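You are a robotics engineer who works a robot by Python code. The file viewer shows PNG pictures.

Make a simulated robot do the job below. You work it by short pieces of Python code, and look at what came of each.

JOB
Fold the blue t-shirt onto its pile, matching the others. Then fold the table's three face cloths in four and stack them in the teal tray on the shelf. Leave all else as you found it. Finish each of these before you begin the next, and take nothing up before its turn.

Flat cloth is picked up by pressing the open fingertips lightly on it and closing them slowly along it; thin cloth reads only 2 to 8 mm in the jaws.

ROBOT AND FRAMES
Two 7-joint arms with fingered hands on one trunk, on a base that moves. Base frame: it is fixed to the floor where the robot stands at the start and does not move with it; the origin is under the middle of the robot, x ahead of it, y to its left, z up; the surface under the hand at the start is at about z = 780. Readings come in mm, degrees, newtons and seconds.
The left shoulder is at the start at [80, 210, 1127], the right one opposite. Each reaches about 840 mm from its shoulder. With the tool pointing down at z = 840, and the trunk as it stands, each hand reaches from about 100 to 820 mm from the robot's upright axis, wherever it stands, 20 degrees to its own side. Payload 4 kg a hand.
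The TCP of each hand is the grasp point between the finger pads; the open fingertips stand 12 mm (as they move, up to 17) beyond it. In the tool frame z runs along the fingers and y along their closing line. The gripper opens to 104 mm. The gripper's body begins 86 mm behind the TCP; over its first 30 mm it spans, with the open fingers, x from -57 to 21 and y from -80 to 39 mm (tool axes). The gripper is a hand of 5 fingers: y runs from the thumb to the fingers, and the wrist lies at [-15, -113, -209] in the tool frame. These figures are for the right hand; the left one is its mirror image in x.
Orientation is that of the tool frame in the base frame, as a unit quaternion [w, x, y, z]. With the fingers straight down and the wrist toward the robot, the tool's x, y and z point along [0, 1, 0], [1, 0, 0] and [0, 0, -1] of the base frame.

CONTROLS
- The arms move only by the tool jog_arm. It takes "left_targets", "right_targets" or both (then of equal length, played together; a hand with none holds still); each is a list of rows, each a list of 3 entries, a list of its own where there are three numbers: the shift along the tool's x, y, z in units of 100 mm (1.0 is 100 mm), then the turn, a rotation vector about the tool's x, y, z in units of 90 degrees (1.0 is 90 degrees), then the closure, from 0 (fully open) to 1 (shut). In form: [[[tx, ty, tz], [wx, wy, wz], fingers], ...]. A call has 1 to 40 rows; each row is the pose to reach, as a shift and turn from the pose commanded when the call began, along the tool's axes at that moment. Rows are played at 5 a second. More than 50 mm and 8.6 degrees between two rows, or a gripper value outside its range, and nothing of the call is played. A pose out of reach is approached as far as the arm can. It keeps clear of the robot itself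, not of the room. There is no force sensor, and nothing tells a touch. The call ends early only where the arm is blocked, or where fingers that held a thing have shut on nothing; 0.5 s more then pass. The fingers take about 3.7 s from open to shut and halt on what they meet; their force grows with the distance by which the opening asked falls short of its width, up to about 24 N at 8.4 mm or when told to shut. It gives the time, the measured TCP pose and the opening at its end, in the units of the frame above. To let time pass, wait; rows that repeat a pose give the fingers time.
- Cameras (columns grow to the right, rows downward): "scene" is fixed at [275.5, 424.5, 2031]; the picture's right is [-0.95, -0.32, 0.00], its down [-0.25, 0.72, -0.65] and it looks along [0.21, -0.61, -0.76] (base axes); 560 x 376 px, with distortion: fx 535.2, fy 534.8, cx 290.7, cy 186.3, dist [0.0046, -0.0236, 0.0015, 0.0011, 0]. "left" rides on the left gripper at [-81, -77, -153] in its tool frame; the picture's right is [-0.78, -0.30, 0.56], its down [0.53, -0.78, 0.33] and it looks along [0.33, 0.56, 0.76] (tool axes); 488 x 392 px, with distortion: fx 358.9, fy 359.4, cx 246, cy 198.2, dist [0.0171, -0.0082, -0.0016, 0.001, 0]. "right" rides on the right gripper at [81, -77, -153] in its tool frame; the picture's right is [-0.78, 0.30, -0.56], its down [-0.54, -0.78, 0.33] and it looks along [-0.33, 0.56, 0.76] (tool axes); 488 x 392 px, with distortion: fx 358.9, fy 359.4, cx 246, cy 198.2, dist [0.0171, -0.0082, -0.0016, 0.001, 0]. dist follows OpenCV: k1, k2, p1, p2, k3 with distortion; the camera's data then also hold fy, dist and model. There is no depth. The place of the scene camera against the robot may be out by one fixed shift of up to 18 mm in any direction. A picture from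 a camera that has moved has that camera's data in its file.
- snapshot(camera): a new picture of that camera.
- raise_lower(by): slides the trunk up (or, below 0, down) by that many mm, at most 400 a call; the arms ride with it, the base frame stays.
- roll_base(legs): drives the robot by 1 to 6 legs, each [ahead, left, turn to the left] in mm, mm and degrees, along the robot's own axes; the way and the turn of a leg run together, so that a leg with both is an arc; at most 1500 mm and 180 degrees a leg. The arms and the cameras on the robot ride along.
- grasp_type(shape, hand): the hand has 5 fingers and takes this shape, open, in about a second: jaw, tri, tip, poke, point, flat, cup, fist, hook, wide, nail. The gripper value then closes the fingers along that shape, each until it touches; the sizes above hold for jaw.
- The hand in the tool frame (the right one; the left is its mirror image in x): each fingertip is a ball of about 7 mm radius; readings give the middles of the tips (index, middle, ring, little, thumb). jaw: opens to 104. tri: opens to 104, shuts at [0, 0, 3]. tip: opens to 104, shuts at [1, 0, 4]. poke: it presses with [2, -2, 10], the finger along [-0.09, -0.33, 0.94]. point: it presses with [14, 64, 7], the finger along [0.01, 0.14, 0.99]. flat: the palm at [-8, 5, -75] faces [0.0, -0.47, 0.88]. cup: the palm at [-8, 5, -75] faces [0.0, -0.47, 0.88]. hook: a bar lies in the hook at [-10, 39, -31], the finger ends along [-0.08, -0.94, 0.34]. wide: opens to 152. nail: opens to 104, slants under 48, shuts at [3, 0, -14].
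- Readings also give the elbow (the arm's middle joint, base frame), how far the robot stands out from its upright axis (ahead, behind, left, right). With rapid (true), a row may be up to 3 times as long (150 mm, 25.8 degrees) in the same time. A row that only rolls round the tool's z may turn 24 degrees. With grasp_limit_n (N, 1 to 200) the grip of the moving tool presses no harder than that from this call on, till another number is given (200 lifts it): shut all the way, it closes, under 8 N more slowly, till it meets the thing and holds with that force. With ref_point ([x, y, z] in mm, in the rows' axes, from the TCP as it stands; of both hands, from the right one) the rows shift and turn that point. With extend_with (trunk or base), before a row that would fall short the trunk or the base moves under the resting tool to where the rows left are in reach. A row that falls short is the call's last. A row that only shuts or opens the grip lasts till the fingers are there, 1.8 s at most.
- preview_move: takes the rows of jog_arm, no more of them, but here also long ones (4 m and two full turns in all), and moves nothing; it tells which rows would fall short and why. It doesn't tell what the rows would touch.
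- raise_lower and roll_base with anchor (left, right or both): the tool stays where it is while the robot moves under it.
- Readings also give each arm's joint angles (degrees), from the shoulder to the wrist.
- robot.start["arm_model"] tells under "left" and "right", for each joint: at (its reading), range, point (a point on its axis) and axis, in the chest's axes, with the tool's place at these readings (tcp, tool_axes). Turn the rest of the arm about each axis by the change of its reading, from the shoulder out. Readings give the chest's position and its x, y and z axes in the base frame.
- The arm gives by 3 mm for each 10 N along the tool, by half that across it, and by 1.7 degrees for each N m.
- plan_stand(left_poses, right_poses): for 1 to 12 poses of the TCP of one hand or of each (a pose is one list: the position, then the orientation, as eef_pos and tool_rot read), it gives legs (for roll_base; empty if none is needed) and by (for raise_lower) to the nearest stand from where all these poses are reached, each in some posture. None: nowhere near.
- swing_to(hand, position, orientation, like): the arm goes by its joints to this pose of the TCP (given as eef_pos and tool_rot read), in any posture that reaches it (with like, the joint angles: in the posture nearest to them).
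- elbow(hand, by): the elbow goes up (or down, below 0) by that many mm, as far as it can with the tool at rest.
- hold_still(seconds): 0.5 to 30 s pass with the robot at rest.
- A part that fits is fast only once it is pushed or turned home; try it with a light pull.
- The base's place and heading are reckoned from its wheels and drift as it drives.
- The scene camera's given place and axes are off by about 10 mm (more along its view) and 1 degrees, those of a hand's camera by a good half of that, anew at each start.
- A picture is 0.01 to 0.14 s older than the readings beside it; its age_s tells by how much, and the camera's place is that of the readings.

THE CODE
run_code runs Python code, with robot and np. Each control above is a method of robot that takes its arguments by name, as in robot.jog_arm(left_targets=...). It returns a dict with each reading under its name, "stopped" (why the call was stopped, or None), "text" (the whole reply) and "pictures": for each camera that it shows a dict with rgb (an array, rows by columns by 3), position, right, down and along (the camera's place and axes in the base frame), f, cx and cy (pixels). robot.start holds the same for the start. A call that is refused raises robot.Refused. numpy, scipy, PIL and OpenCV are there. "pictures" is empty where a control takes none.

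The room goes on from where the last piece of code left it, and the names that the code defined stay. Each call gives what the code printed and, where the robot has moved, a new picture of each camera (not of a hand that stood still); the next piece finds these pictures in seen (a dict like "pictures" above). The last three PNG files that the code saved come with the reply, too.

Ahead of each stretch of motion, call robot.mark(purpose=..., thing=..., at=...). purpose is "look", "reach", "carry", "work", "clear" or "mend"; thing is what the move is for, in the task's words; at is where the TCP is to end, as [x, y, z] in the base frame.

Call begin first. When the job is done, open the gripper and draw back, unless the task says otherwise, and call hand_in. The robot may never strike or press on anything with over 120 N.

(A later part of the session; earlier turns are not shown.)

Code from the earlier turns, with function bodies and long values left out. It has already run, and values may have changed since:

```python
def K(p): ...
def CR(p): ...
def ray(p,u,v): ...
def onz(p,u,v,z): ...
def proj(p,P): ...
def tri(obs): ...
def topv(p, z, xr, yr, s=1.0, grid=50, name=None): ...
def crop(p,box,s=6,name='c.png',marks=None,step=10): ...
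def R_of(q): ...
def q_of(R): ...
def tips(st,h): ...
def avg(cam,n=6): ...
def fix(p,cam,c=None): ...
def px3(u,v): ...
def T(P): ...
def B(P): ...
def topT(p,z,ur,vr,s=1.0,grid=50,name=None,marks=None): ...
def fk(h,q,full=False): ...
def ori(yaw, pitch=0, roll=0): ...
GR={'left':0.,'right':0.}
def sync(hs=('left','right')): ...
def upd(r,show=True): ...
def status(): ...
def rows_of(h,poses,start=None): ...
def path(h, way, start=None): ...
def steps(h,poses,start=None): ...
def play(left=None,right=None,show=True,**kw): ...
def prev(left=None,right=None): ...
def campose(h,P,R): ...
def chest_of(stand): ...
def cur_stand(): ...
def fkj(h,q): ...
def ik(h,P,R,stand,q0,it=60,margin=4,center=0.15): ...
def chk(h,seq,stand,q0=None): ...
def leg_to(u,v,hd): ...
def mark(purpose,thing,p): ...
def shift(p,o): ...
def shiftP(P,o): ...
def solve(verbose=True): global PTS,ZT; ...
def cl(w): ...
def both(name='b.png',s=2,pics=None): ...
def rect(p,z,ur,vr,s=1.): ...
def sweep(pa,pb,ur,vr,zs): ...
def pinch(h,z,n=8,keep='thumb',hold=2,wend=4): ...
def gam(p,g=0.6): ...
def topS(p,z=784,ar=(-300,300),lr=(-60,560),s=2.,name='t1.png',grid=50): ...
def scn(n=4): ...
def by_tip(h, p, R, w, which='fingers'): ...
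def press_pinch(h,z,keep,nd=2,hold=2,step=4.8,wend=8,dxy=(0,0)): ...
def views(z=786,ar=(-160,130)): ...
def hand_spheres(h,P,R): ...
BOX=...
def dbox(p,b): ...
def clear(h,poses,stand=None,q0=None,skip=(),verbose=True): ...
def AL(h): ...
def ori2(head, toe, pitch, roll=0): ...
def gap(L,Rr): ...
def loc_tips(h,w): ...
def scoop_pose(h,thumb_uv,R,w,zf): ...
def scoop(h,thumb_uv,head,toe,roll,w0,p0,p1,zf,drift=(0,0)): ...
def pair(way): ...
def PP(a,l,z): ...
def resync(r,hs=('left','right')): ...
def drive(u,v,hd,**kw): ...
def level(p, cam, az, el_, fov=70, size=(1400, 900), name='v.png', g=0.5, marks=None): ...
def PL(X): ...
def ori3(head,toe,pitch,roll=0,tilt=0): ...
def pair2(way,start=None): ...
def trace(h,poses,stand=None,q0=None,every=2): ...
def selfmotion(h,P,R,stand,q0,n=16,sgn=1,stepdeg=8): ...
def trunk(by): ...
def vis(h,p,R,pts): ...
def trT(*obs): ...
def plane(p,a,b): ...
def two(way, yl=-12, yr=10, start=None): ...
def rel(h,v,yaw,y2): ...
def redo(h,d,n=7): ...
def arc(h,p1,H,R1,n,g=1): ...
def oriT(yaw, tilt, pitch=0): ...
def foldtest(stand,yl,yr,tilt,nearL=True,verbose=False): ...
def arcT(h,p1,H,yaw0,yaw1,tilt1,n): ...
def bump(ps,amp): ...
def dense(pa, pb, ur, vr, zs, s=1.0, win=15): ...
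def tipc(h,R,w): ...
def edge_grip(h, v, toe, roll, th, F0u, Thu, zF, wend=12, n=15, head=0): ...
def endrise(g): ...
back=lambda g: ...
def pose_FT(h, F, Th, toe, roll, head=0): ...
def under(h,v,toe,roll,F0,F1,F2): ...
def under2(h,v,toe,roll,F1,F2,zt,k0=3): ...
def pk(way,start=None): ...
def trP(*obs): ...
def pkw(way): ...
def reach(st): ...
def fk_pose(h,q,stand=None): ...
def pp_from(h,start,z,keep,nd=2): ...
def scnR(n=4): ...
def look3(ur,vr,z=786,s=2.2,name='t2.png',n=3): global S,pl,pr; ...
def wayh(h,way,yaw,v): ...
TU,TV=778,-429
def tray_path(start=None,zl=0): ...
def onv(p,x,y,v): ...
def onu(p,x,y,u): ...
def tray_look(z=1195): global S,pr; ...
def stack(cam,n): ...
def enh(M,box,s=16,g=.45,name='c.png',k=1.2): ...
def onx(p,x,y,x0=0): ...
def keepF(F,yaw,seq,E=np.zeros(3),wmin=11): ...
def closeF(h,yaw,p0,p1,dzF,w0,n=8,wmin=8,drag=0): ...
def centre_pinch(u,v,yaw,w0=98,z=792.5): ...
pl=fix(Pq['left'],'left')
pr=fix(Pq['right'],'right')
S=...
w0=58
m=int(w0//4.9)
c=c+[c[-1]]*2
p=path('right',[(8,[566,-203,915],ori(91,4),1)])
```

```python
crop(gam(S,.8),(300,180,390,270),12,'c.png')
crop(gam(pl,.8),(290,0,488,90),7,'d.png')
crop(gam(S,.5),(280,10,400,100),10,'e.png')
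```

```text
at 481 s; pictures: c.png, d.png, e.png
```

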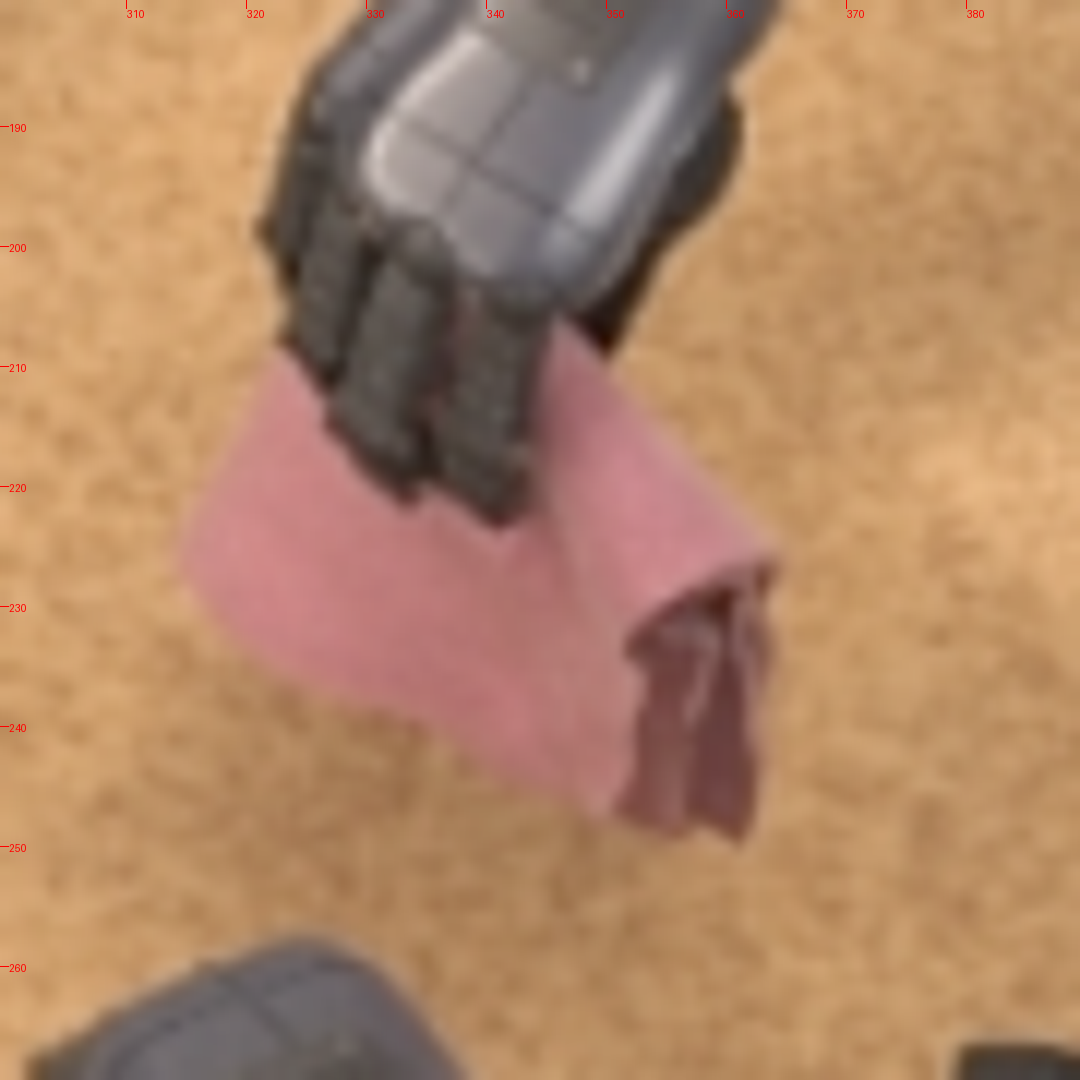

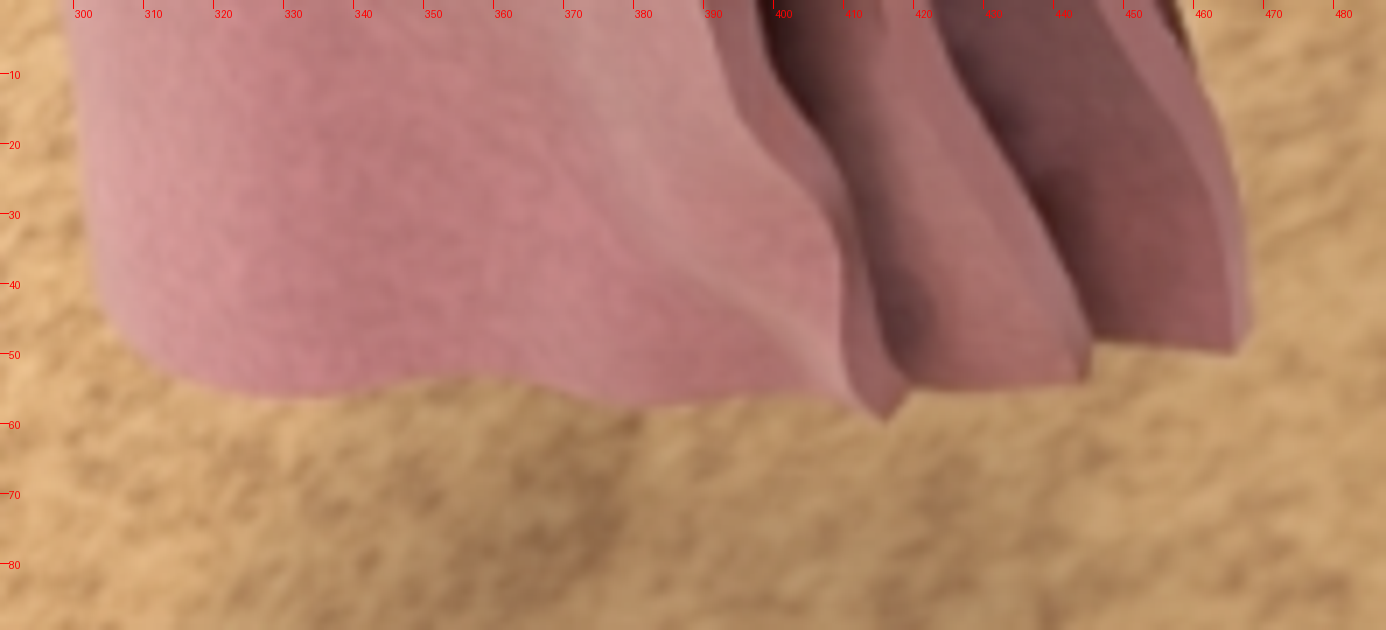

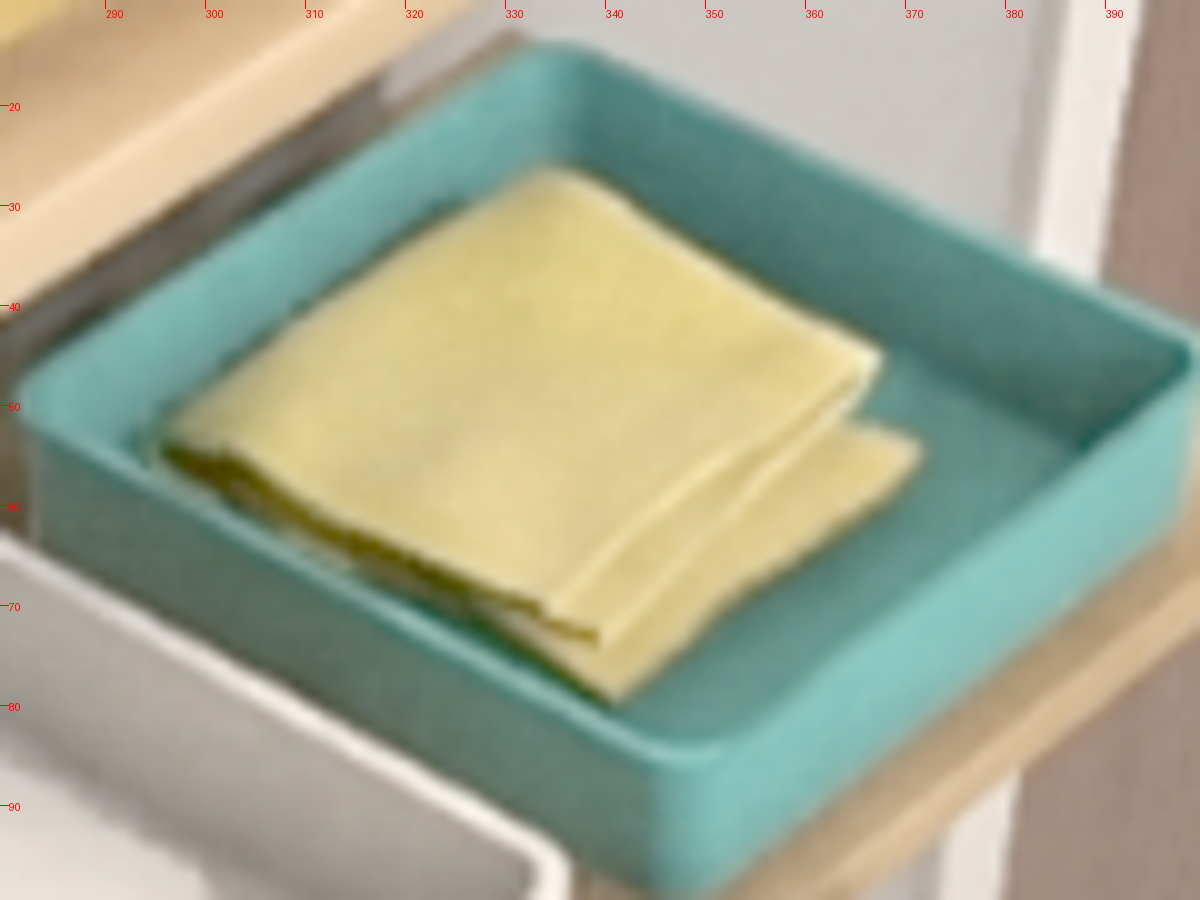

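```python
print('low corner',trT((pl,466,50),(S,361.5,249.5),(pr,73,282)))
print('corner2',trT((pl,444,54),(S,356.5,249)))
print('corner3',trT((pl,416,60),(S,350.5,247.5)))
print('fold near end', onv(S,361,227,-203), onu(S,361,227,505), onu(pr,199,133,505))
print('far low', onv(S,317,232,-190), onv(pl,312,52,-190))
for nm,(x,y,z) in dict(low_nl=(341,79.5,1182),low_nr=(371.5,54.5,1182),top_nl=(334,69.5,1203),top_nr=(367.5,45,1203),sec_nl=(339,73,1197),fl=(296,53,1203),fr=(335,26.5,1208)).items():
    print(nm,T(onz(S,x,y,z)).round())
print(BOX)
```

```text
low corner (array([ 503.6, -215.6,  807.4]), array([1. , 1. , 0.7]))
corner2 (array([ 511.5, -203.7,  815.1]), array([1.2, 1.2]))
corner3 (array([ 525. , -192.6,  819.8]), array([0., 0.]))
fold near end [ 508. -203.  919.] [ 505. -197.  928.] [ 505. -172.  948.]
far low [ 640. -190.  786.] [ 660. -190.  794.]
low_nl [ 725. -366. 1182.]
low_nr [ 729. -500. 1182.]
top_nl [ 747. -364. 1203.]
top_nr [ 746. -501. 1203.]
sec_nl [ 733. -368. 1197.]
fl [ 864. -353. 1203.]
fr [ 859. -505. 1208.]
{'shelf': ([640, -600, 1148], [960, 900, 1182]), 'upper': ([636, -600, 1478], [960, 900, 1510]), 'wall': ([937, -2000, 0], [1200, 2000, 2500]), 'sidewall': ([-2000, 897, 0], [2000, 1200, 2500]), 'table': ([318, -622, 740], [937, 897, 780]), 'tray_near': ([663, -545, 1175], [671, -313, 1221])}
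at 481 s; pictures: none, as the robot has not moved
```

```python
carry=path('right',[(5,[515,-250,1000],ori(70,9),1),(6,[490,-320,1125],ori(38,16),1),(5,[505,-395,1270],ori(12,23),1),(4,[565,TV,1318],ori(0,27),1),
   (4,[645,TV,1300],ori(0,27),1),(4,[712,TV,1279],ori(0,25),1),(4,[765,TV,1259],ori(0,23),1),(5,[808,TV,1236],ori(0,20),1)])
print(steps('right',carry),len(carry))
clear('right',carry)
rr=prev(right=carry)
```

```text
(np.float64(37.1), np.float64(5.5)) 37
right ik err 0.2 {'shelf': (19, 0, 9), 'upper': (26, 33, 9), 'tray_near': (51, 0, 9)} q [  2. 100. -34.  36.  26. -74.  18.]
every row is in reach
right fingertips at the last pose, as now bent (base frame): [[595.0, -703.0, 1240.0], [589.0, -721.0, 1240.0], [576.0, -733.0, 1241.0], [567.0, -745.0, 1253.0], [575.0, -701.0, 1236.0]]
at 482 s; pictures: scene
```

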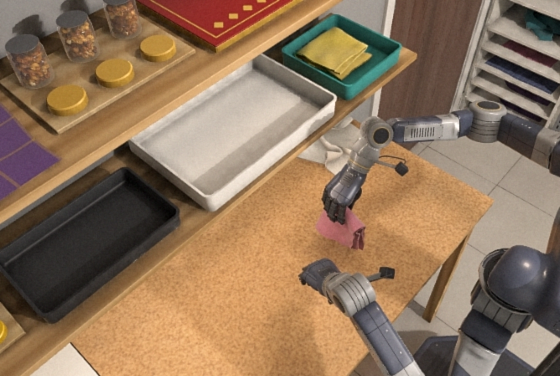

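```python
mark('carry','pink face cloth',[808,TV,1236])
play(right=carry[:28])
tray_look(1203)
```

```text
t 488.5 stopped None base [  49. -307.] -0.4 chest z 1163.6
  left [469.6 -12.9 903.8] err [-0.4  2.1 -1.2] 0.5 w 42.1 tip z [893.9 894.7 898.8 911.2 891.2] elbow [ 98. 128. 969.]
  right [ 709.  -429.9 1281.7] err [-3.  -0.9  2.7] 0.6 w 6.8 tip z [1276.2 1277.1 1278.3 1288.7 1271.8] elbow [ 401. -629. 1212.]
at 489 s; pictures: scene, right, t2.png, c.png, d.png
```

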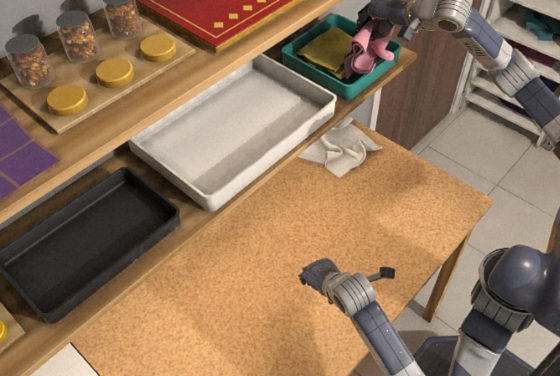

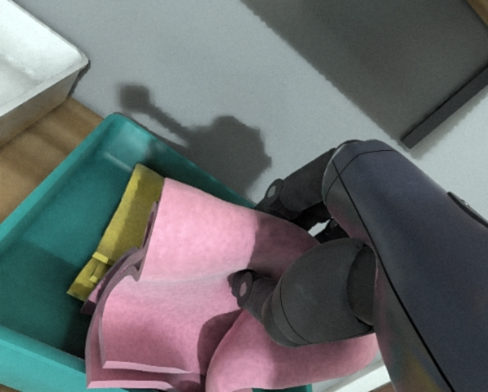

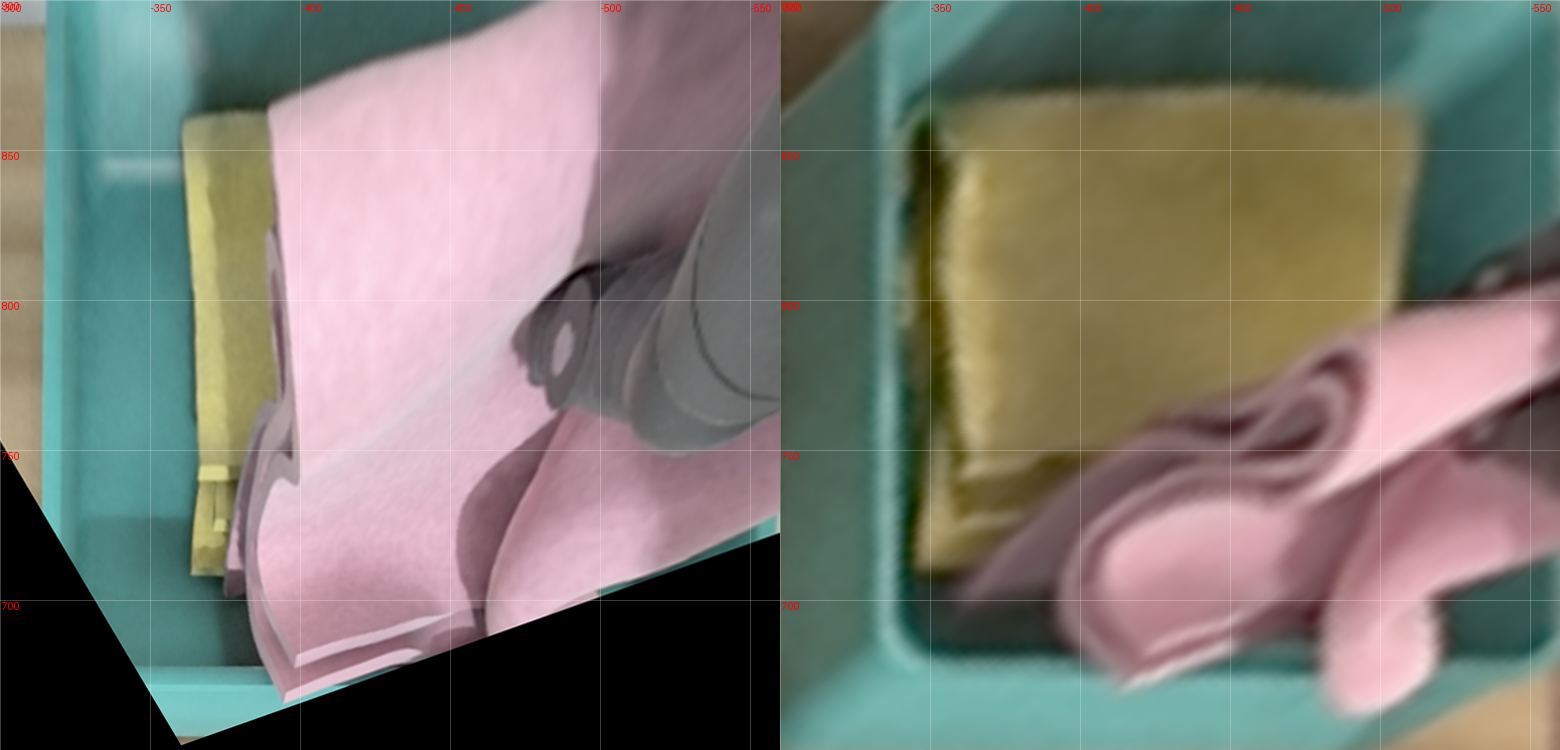

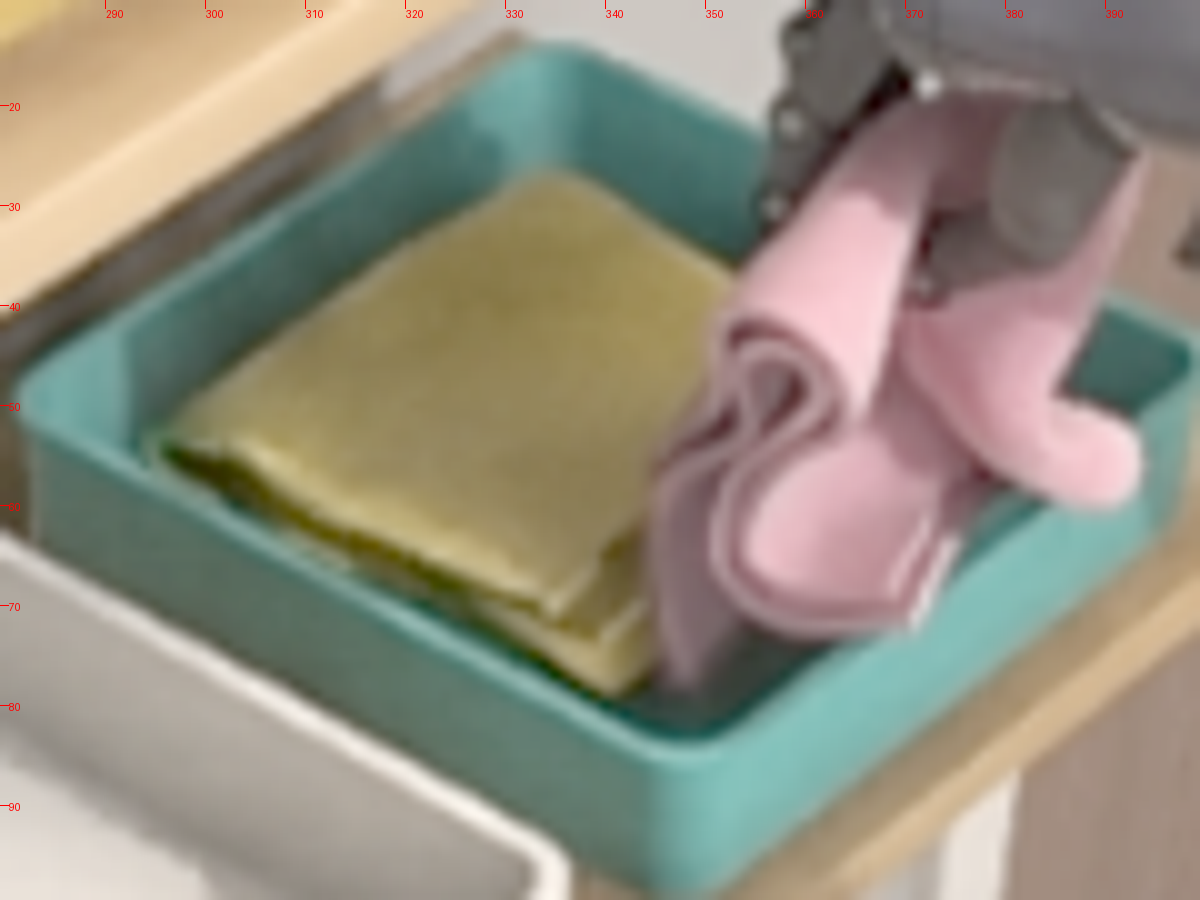

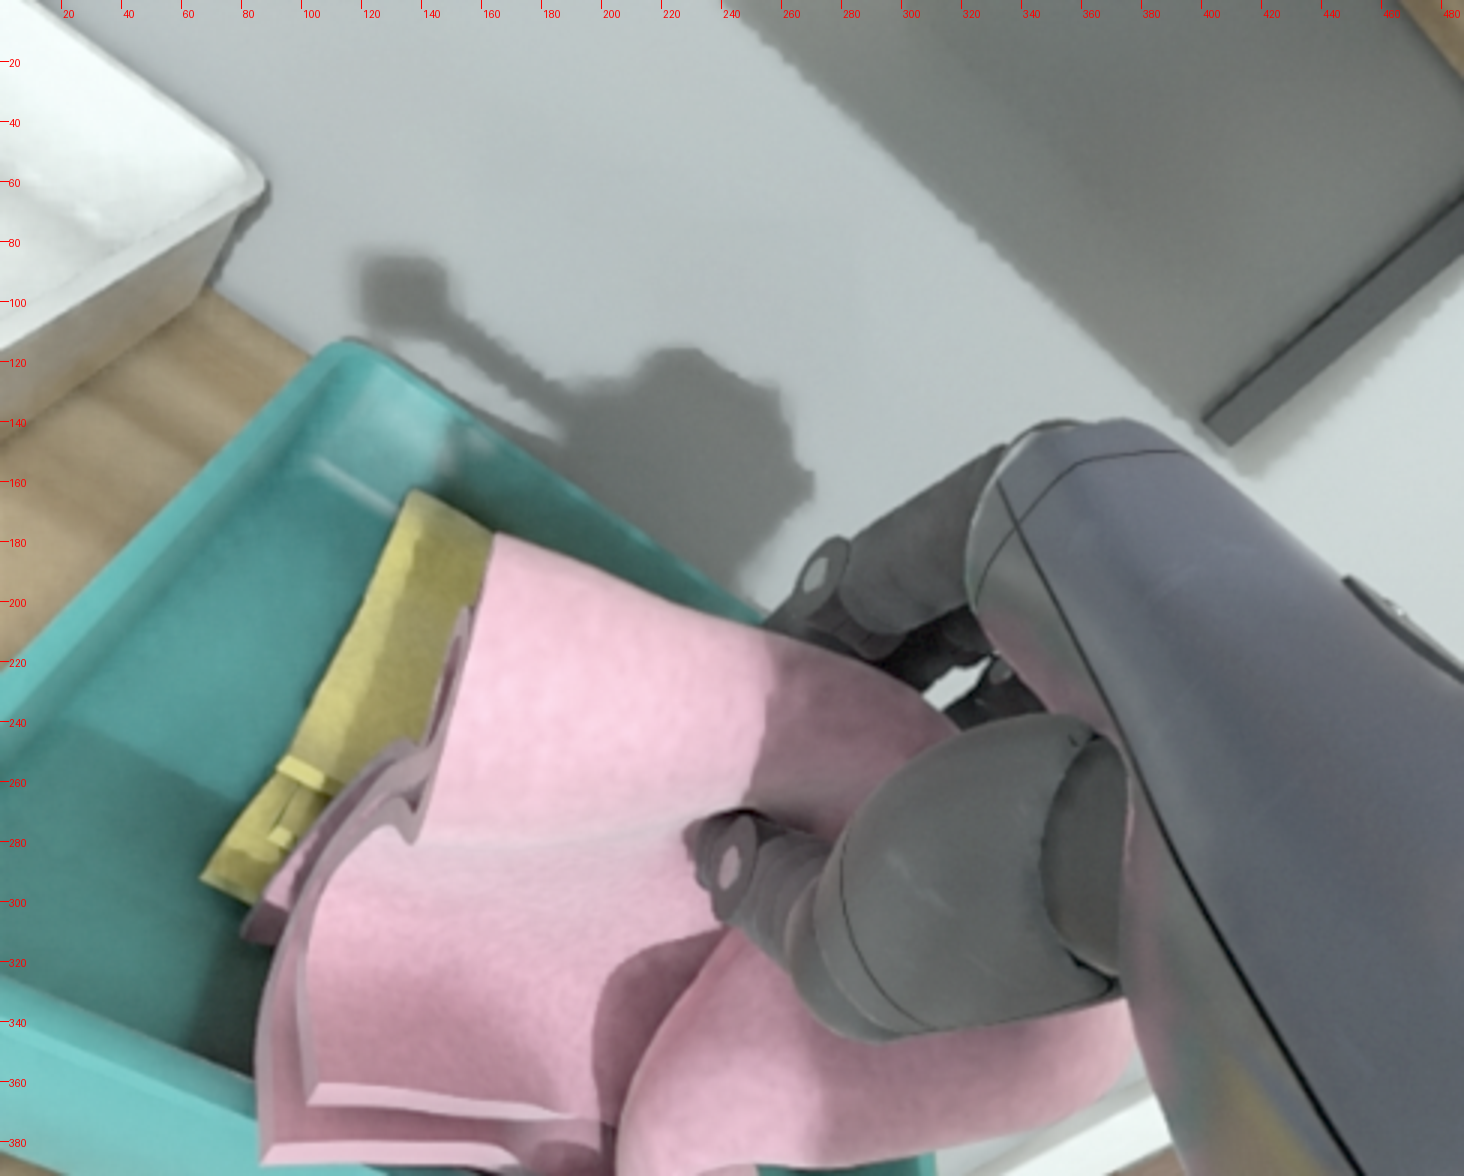

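```python
p=path('right',[(4,[765,TV,1261],ori(0,23),1),(5,[808,TV,1237],ori(0,20),1)])
play(right=p)
tray_look(1222)
```

```text
t 491.3 stopped None base [  49. -307.] -0.4 chest z 1163.6
  left [469.7 -12.7 903.7] err [-0.3  2.3 -1.3] 0.5 w 42.1 tip z [893.8 894.6 898.7 911.1 891.1] elbow [ 98. 128. 969.]
  right [ 805.5 -429.5 1240.5] err [-2.5 -0.5  3.5] 0.7 w 6.6 tip z [1233.9 1234.5 1236.4 1247.3 1231.1] elbow [ 417. -573. 1218.]
at 491 s; pictures: scene, right, t2.png, c.png, d.png
```

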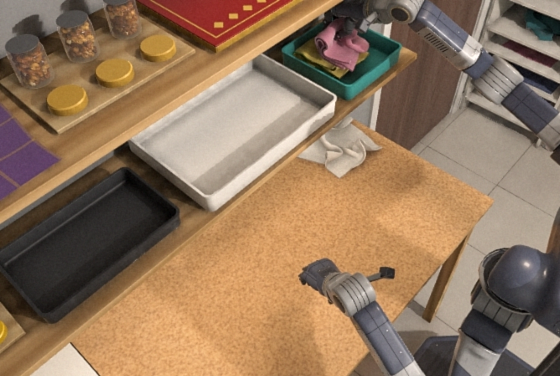

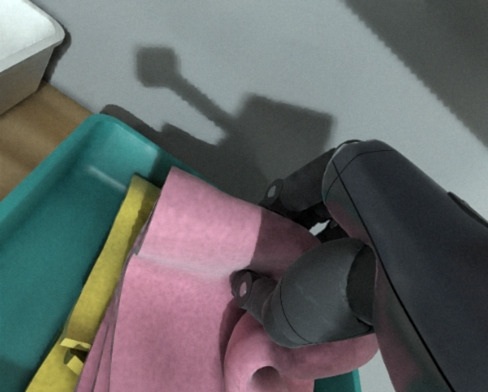

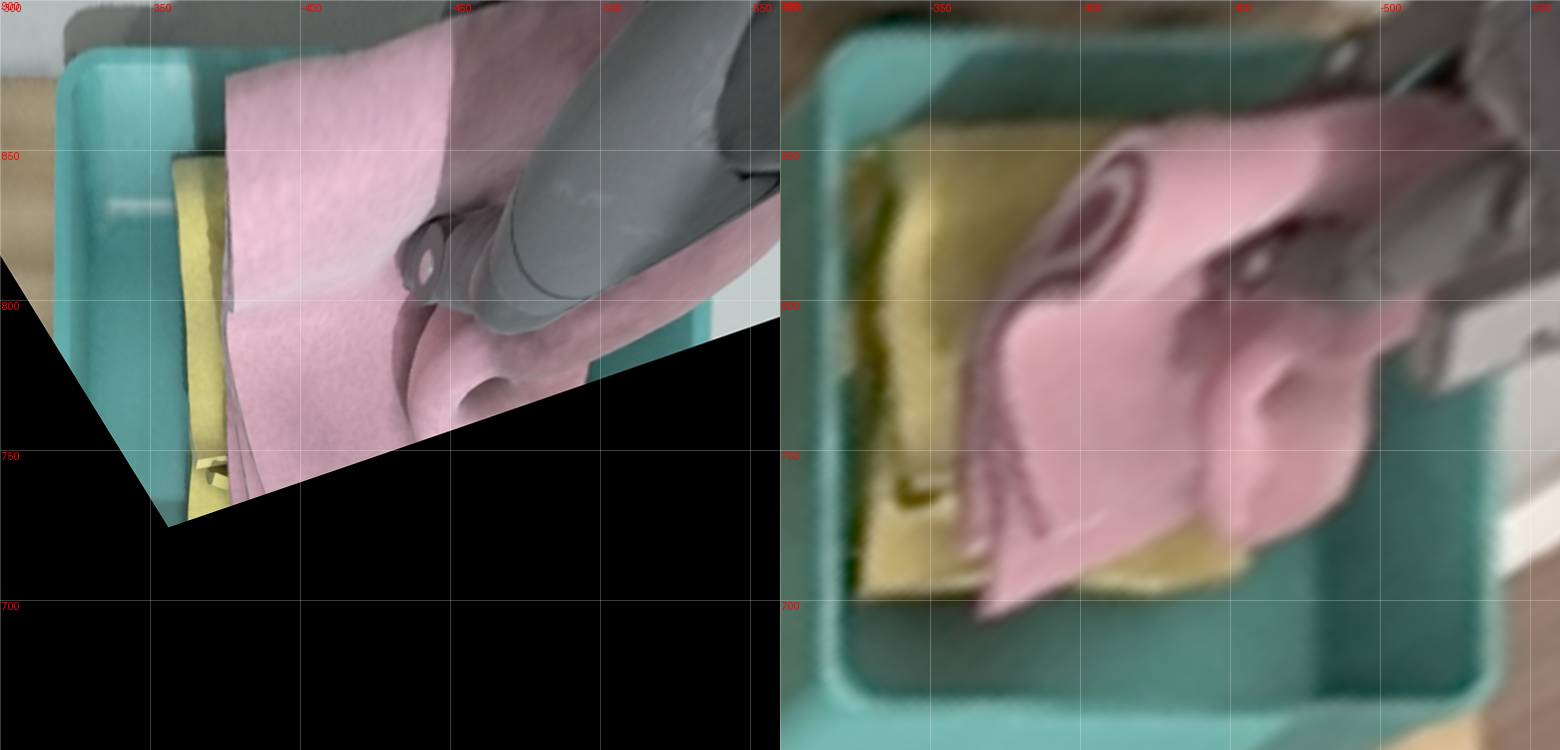

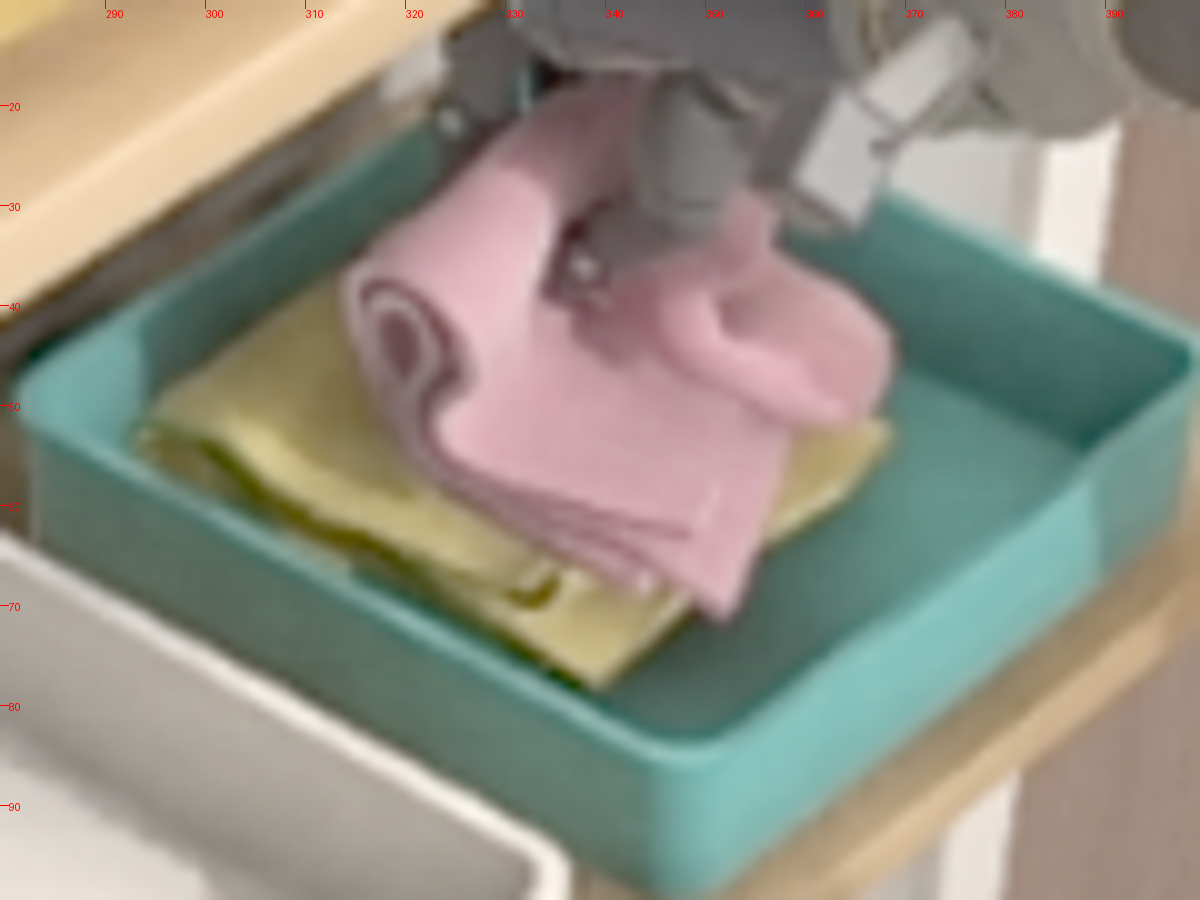

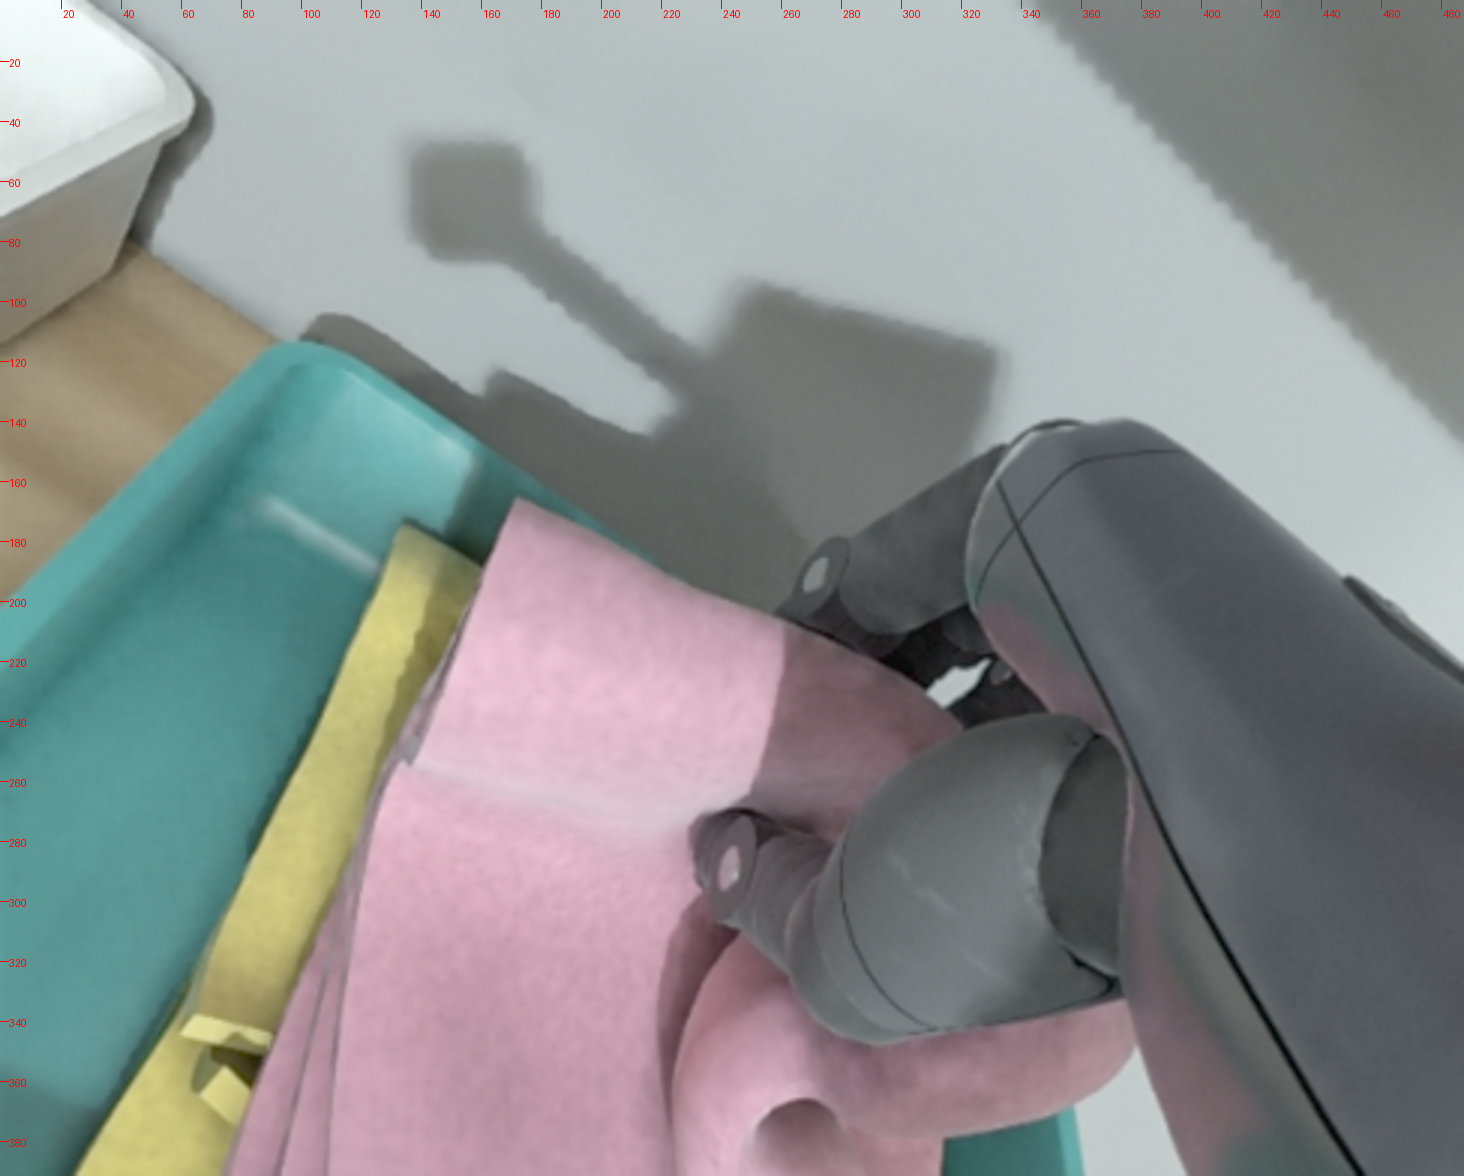

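```python
mark('clear','pink face cloth',[705,TV-10,1316])
p=path('right',[(3,[816,TV,1239],ori(0,22),cl(30)),(6,[828,TV,1249],ori(0,28),cl(78)),(1,[828,TV,1250],ori(0,28),cl(80)),(4,[816,TV,1285],ori(0,34),cl(80)),(5,[705,TV-10,1318],ori(0,26),cl(70))])
print(steps('right',p)); clear('right',p)
rr=prev(right=p)
if 'every row' in rr['text']:
    play(right=p)
    tray_look(1222)
```

```text
(np.float64(32.7), np.float64(1.6))
right ik err 0.1 {'upper': (23, 14, 9)} q [  7.  98. -25.  64.  21. -94.  20.]
every row is in reach
right fingertips at the last pose, as now bent (base frame): [[494.0, -673.0, 1322.0], [489.0, -692.0, 1322.0], [477.0, -704.0, 1323.0], [465.0, -715.0, 1334.0], [474.0, -676.0, 1317.0]]
t 495.7 stopped None base [  49. -307.] -0.4 chest z 1163.0
  left [469.9 -12.8 903.6] err [-0.1  2.2 -1.4] 0.4 w 42.1 tip z [893.7 894.4 898.5 910.9 891.1] elbow [ 98. 128. 969.]
  right [ 702.1 -439.8 1320.4] err [-2.9 -0.8  2.4] 0.6 w 70.3 tip z [1327.8 1328.4 1331.1 1344.4 1292.2] elbow [ 395. -630. 1238.]
at 496 s; pictures: scene, right, t2.png, c.png, d.png
```

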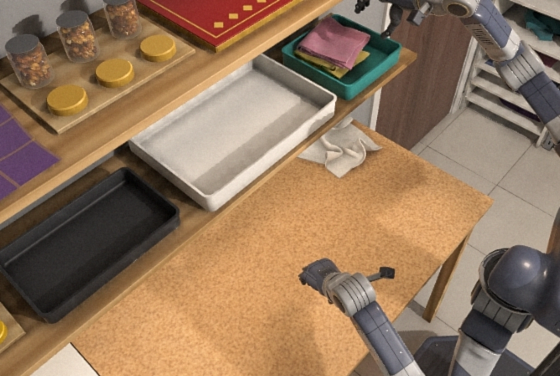

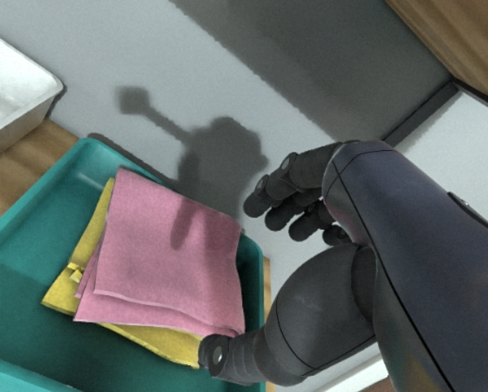

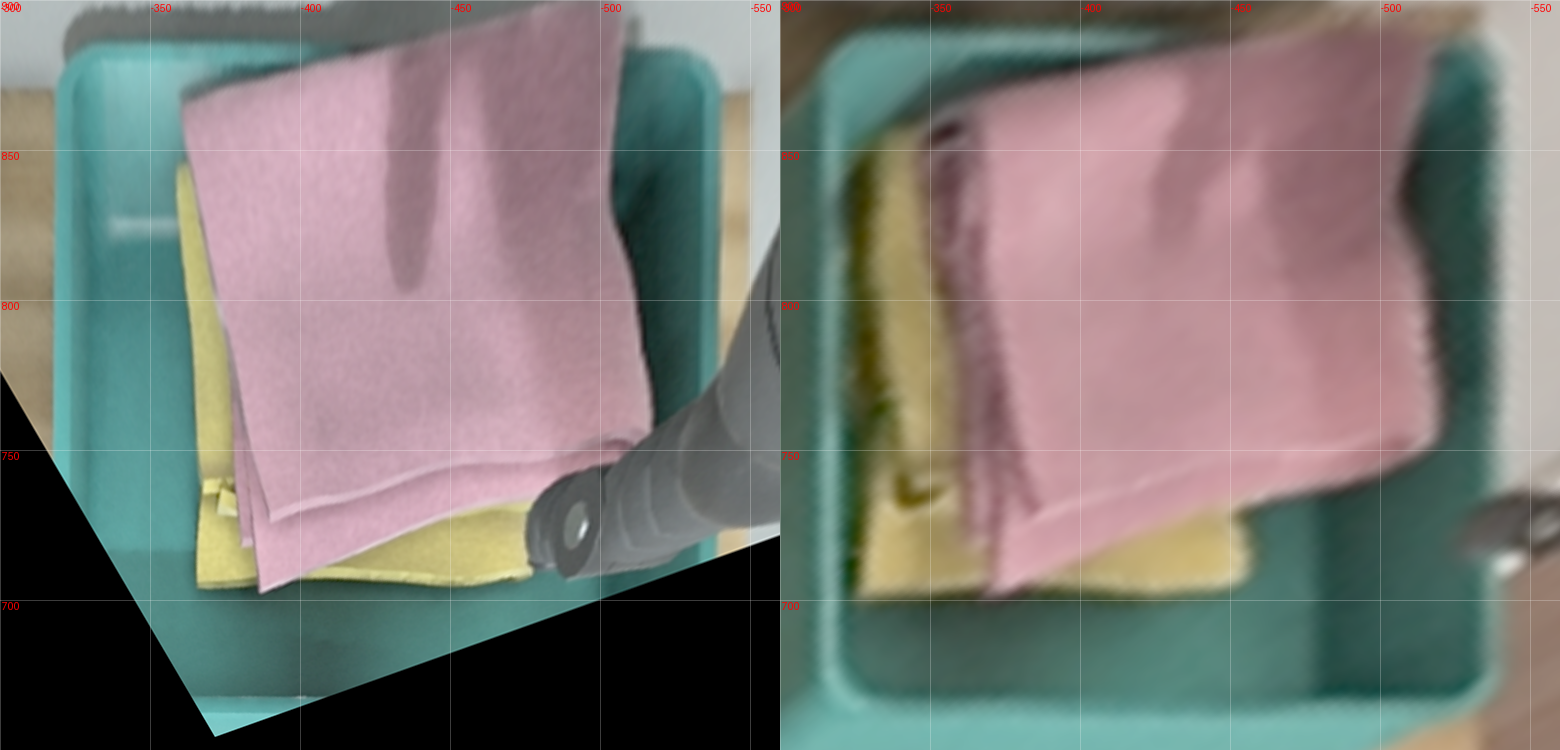

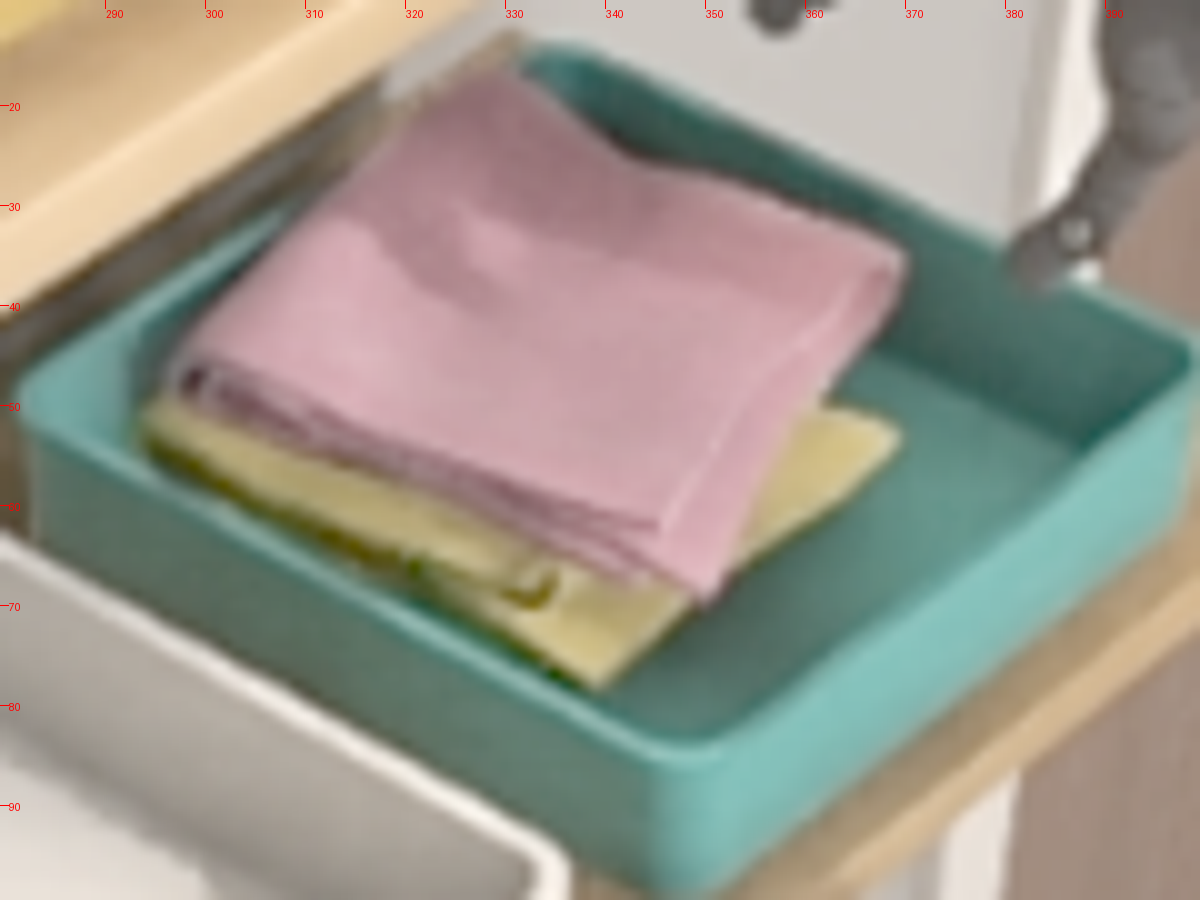

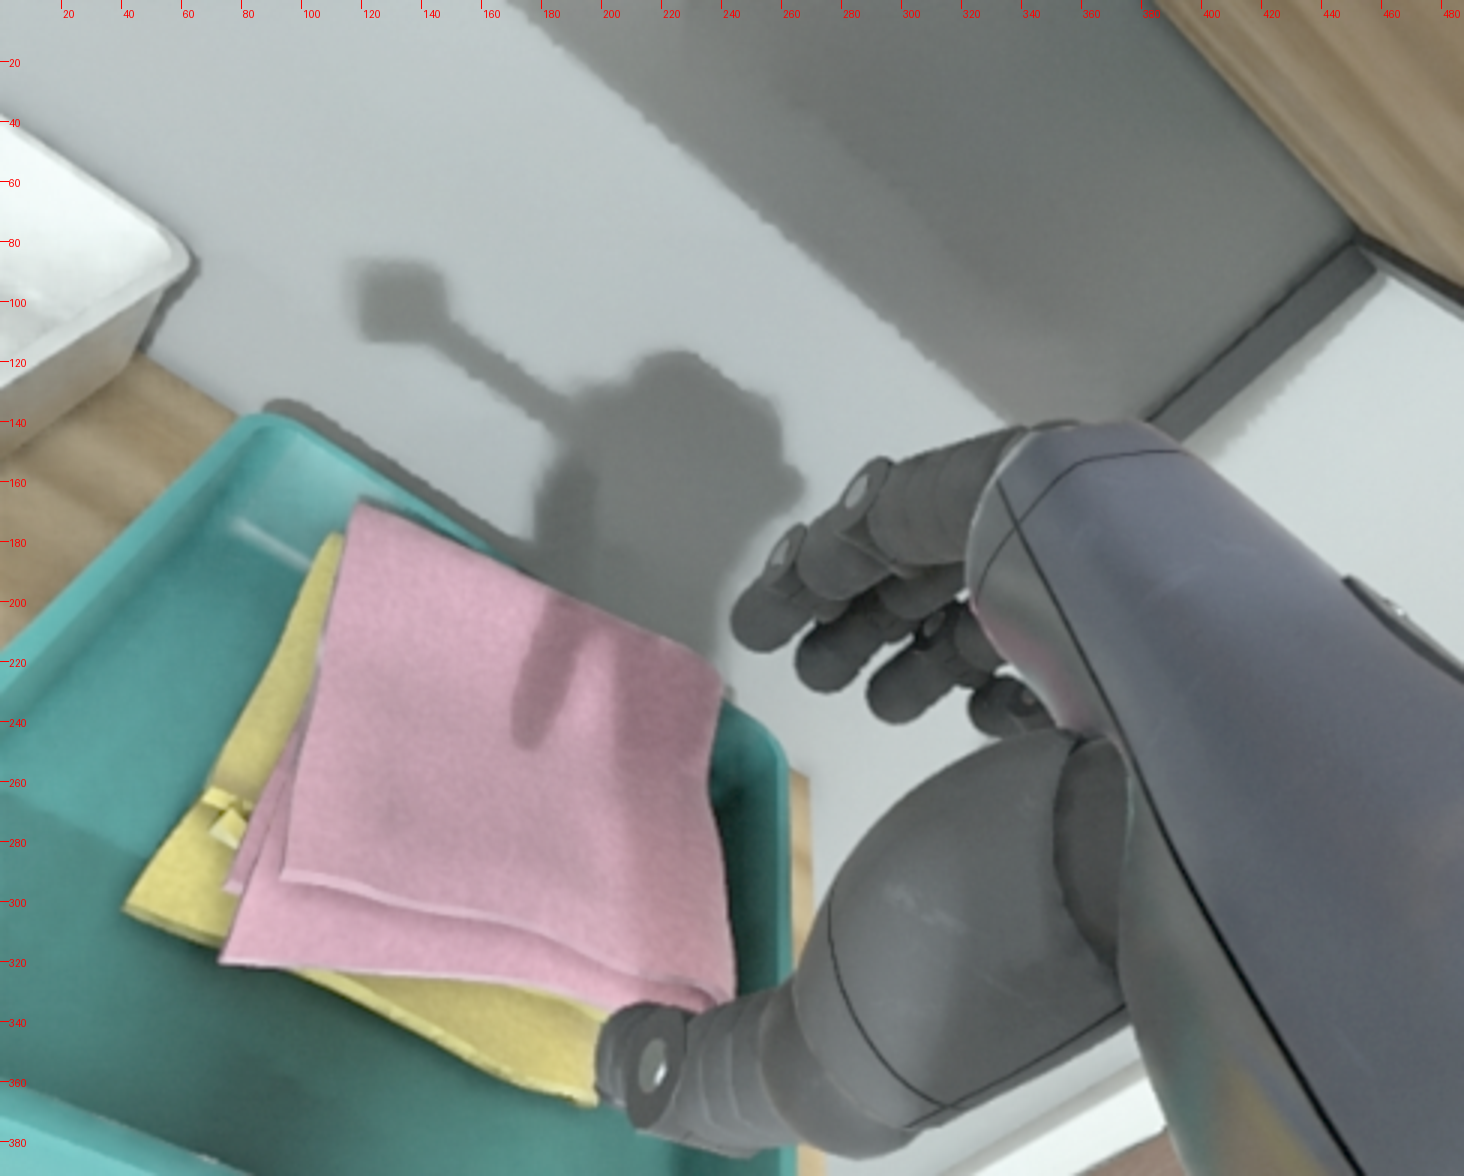

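```python
for nm,a,b in [('FR',(329.5,16),(240,226)),('NR',(370,35),(244.5,332)),('FL',(299.5,44),(118,168)),('NL top',(346,62),(93,293)),('NL 2',(350.5,69.5),(73,320)),('NL3',(343,68),(74,296)),('midR',(343,25),(236,262)),('yNL',(339.5,78),(40.5,302)),('yNR',(369.5,53),(198,367))]:
    print(nm,trT((S,*a),(pr,*b)))
crop(gam(pr,.55),(20,130,280,392),5,'d.png',step=20)
crop(gam(S,.5),(285,5,385,85),14,'c.png')
```

```text
FR (array([ 872.7, -497. , 1236.9]), array([1., 1.]))
NR (array([ 748.7, -511. , 1228.7]), array([1.3, 1.3]))
FL (array([ 858.2, -360.6, 1226.9]), array([1.5, 1.5]))
NL top (array([ 730.7, -391.1, 1217.6]), array([1., 1.]))
NL 2 (array([ 714.5, -389.2, 1204.8]), array([0.1, 0.1]))
NL3 (array([ 732.6, -382.8, 1203.3]), array([0.7, 0.7]))
midR (array([ 830.3, -502.7, 1225. ]), array([0.8, 0.8]))
yNL (array([ 730.7, -367.3, 1183.3]), array([0.4, 0.4]))
yNR (array([ 735.1, -498.5, 1184.7]), array([0.2, 0.2]))
at 496 s; pictures: d.png, c.png
```

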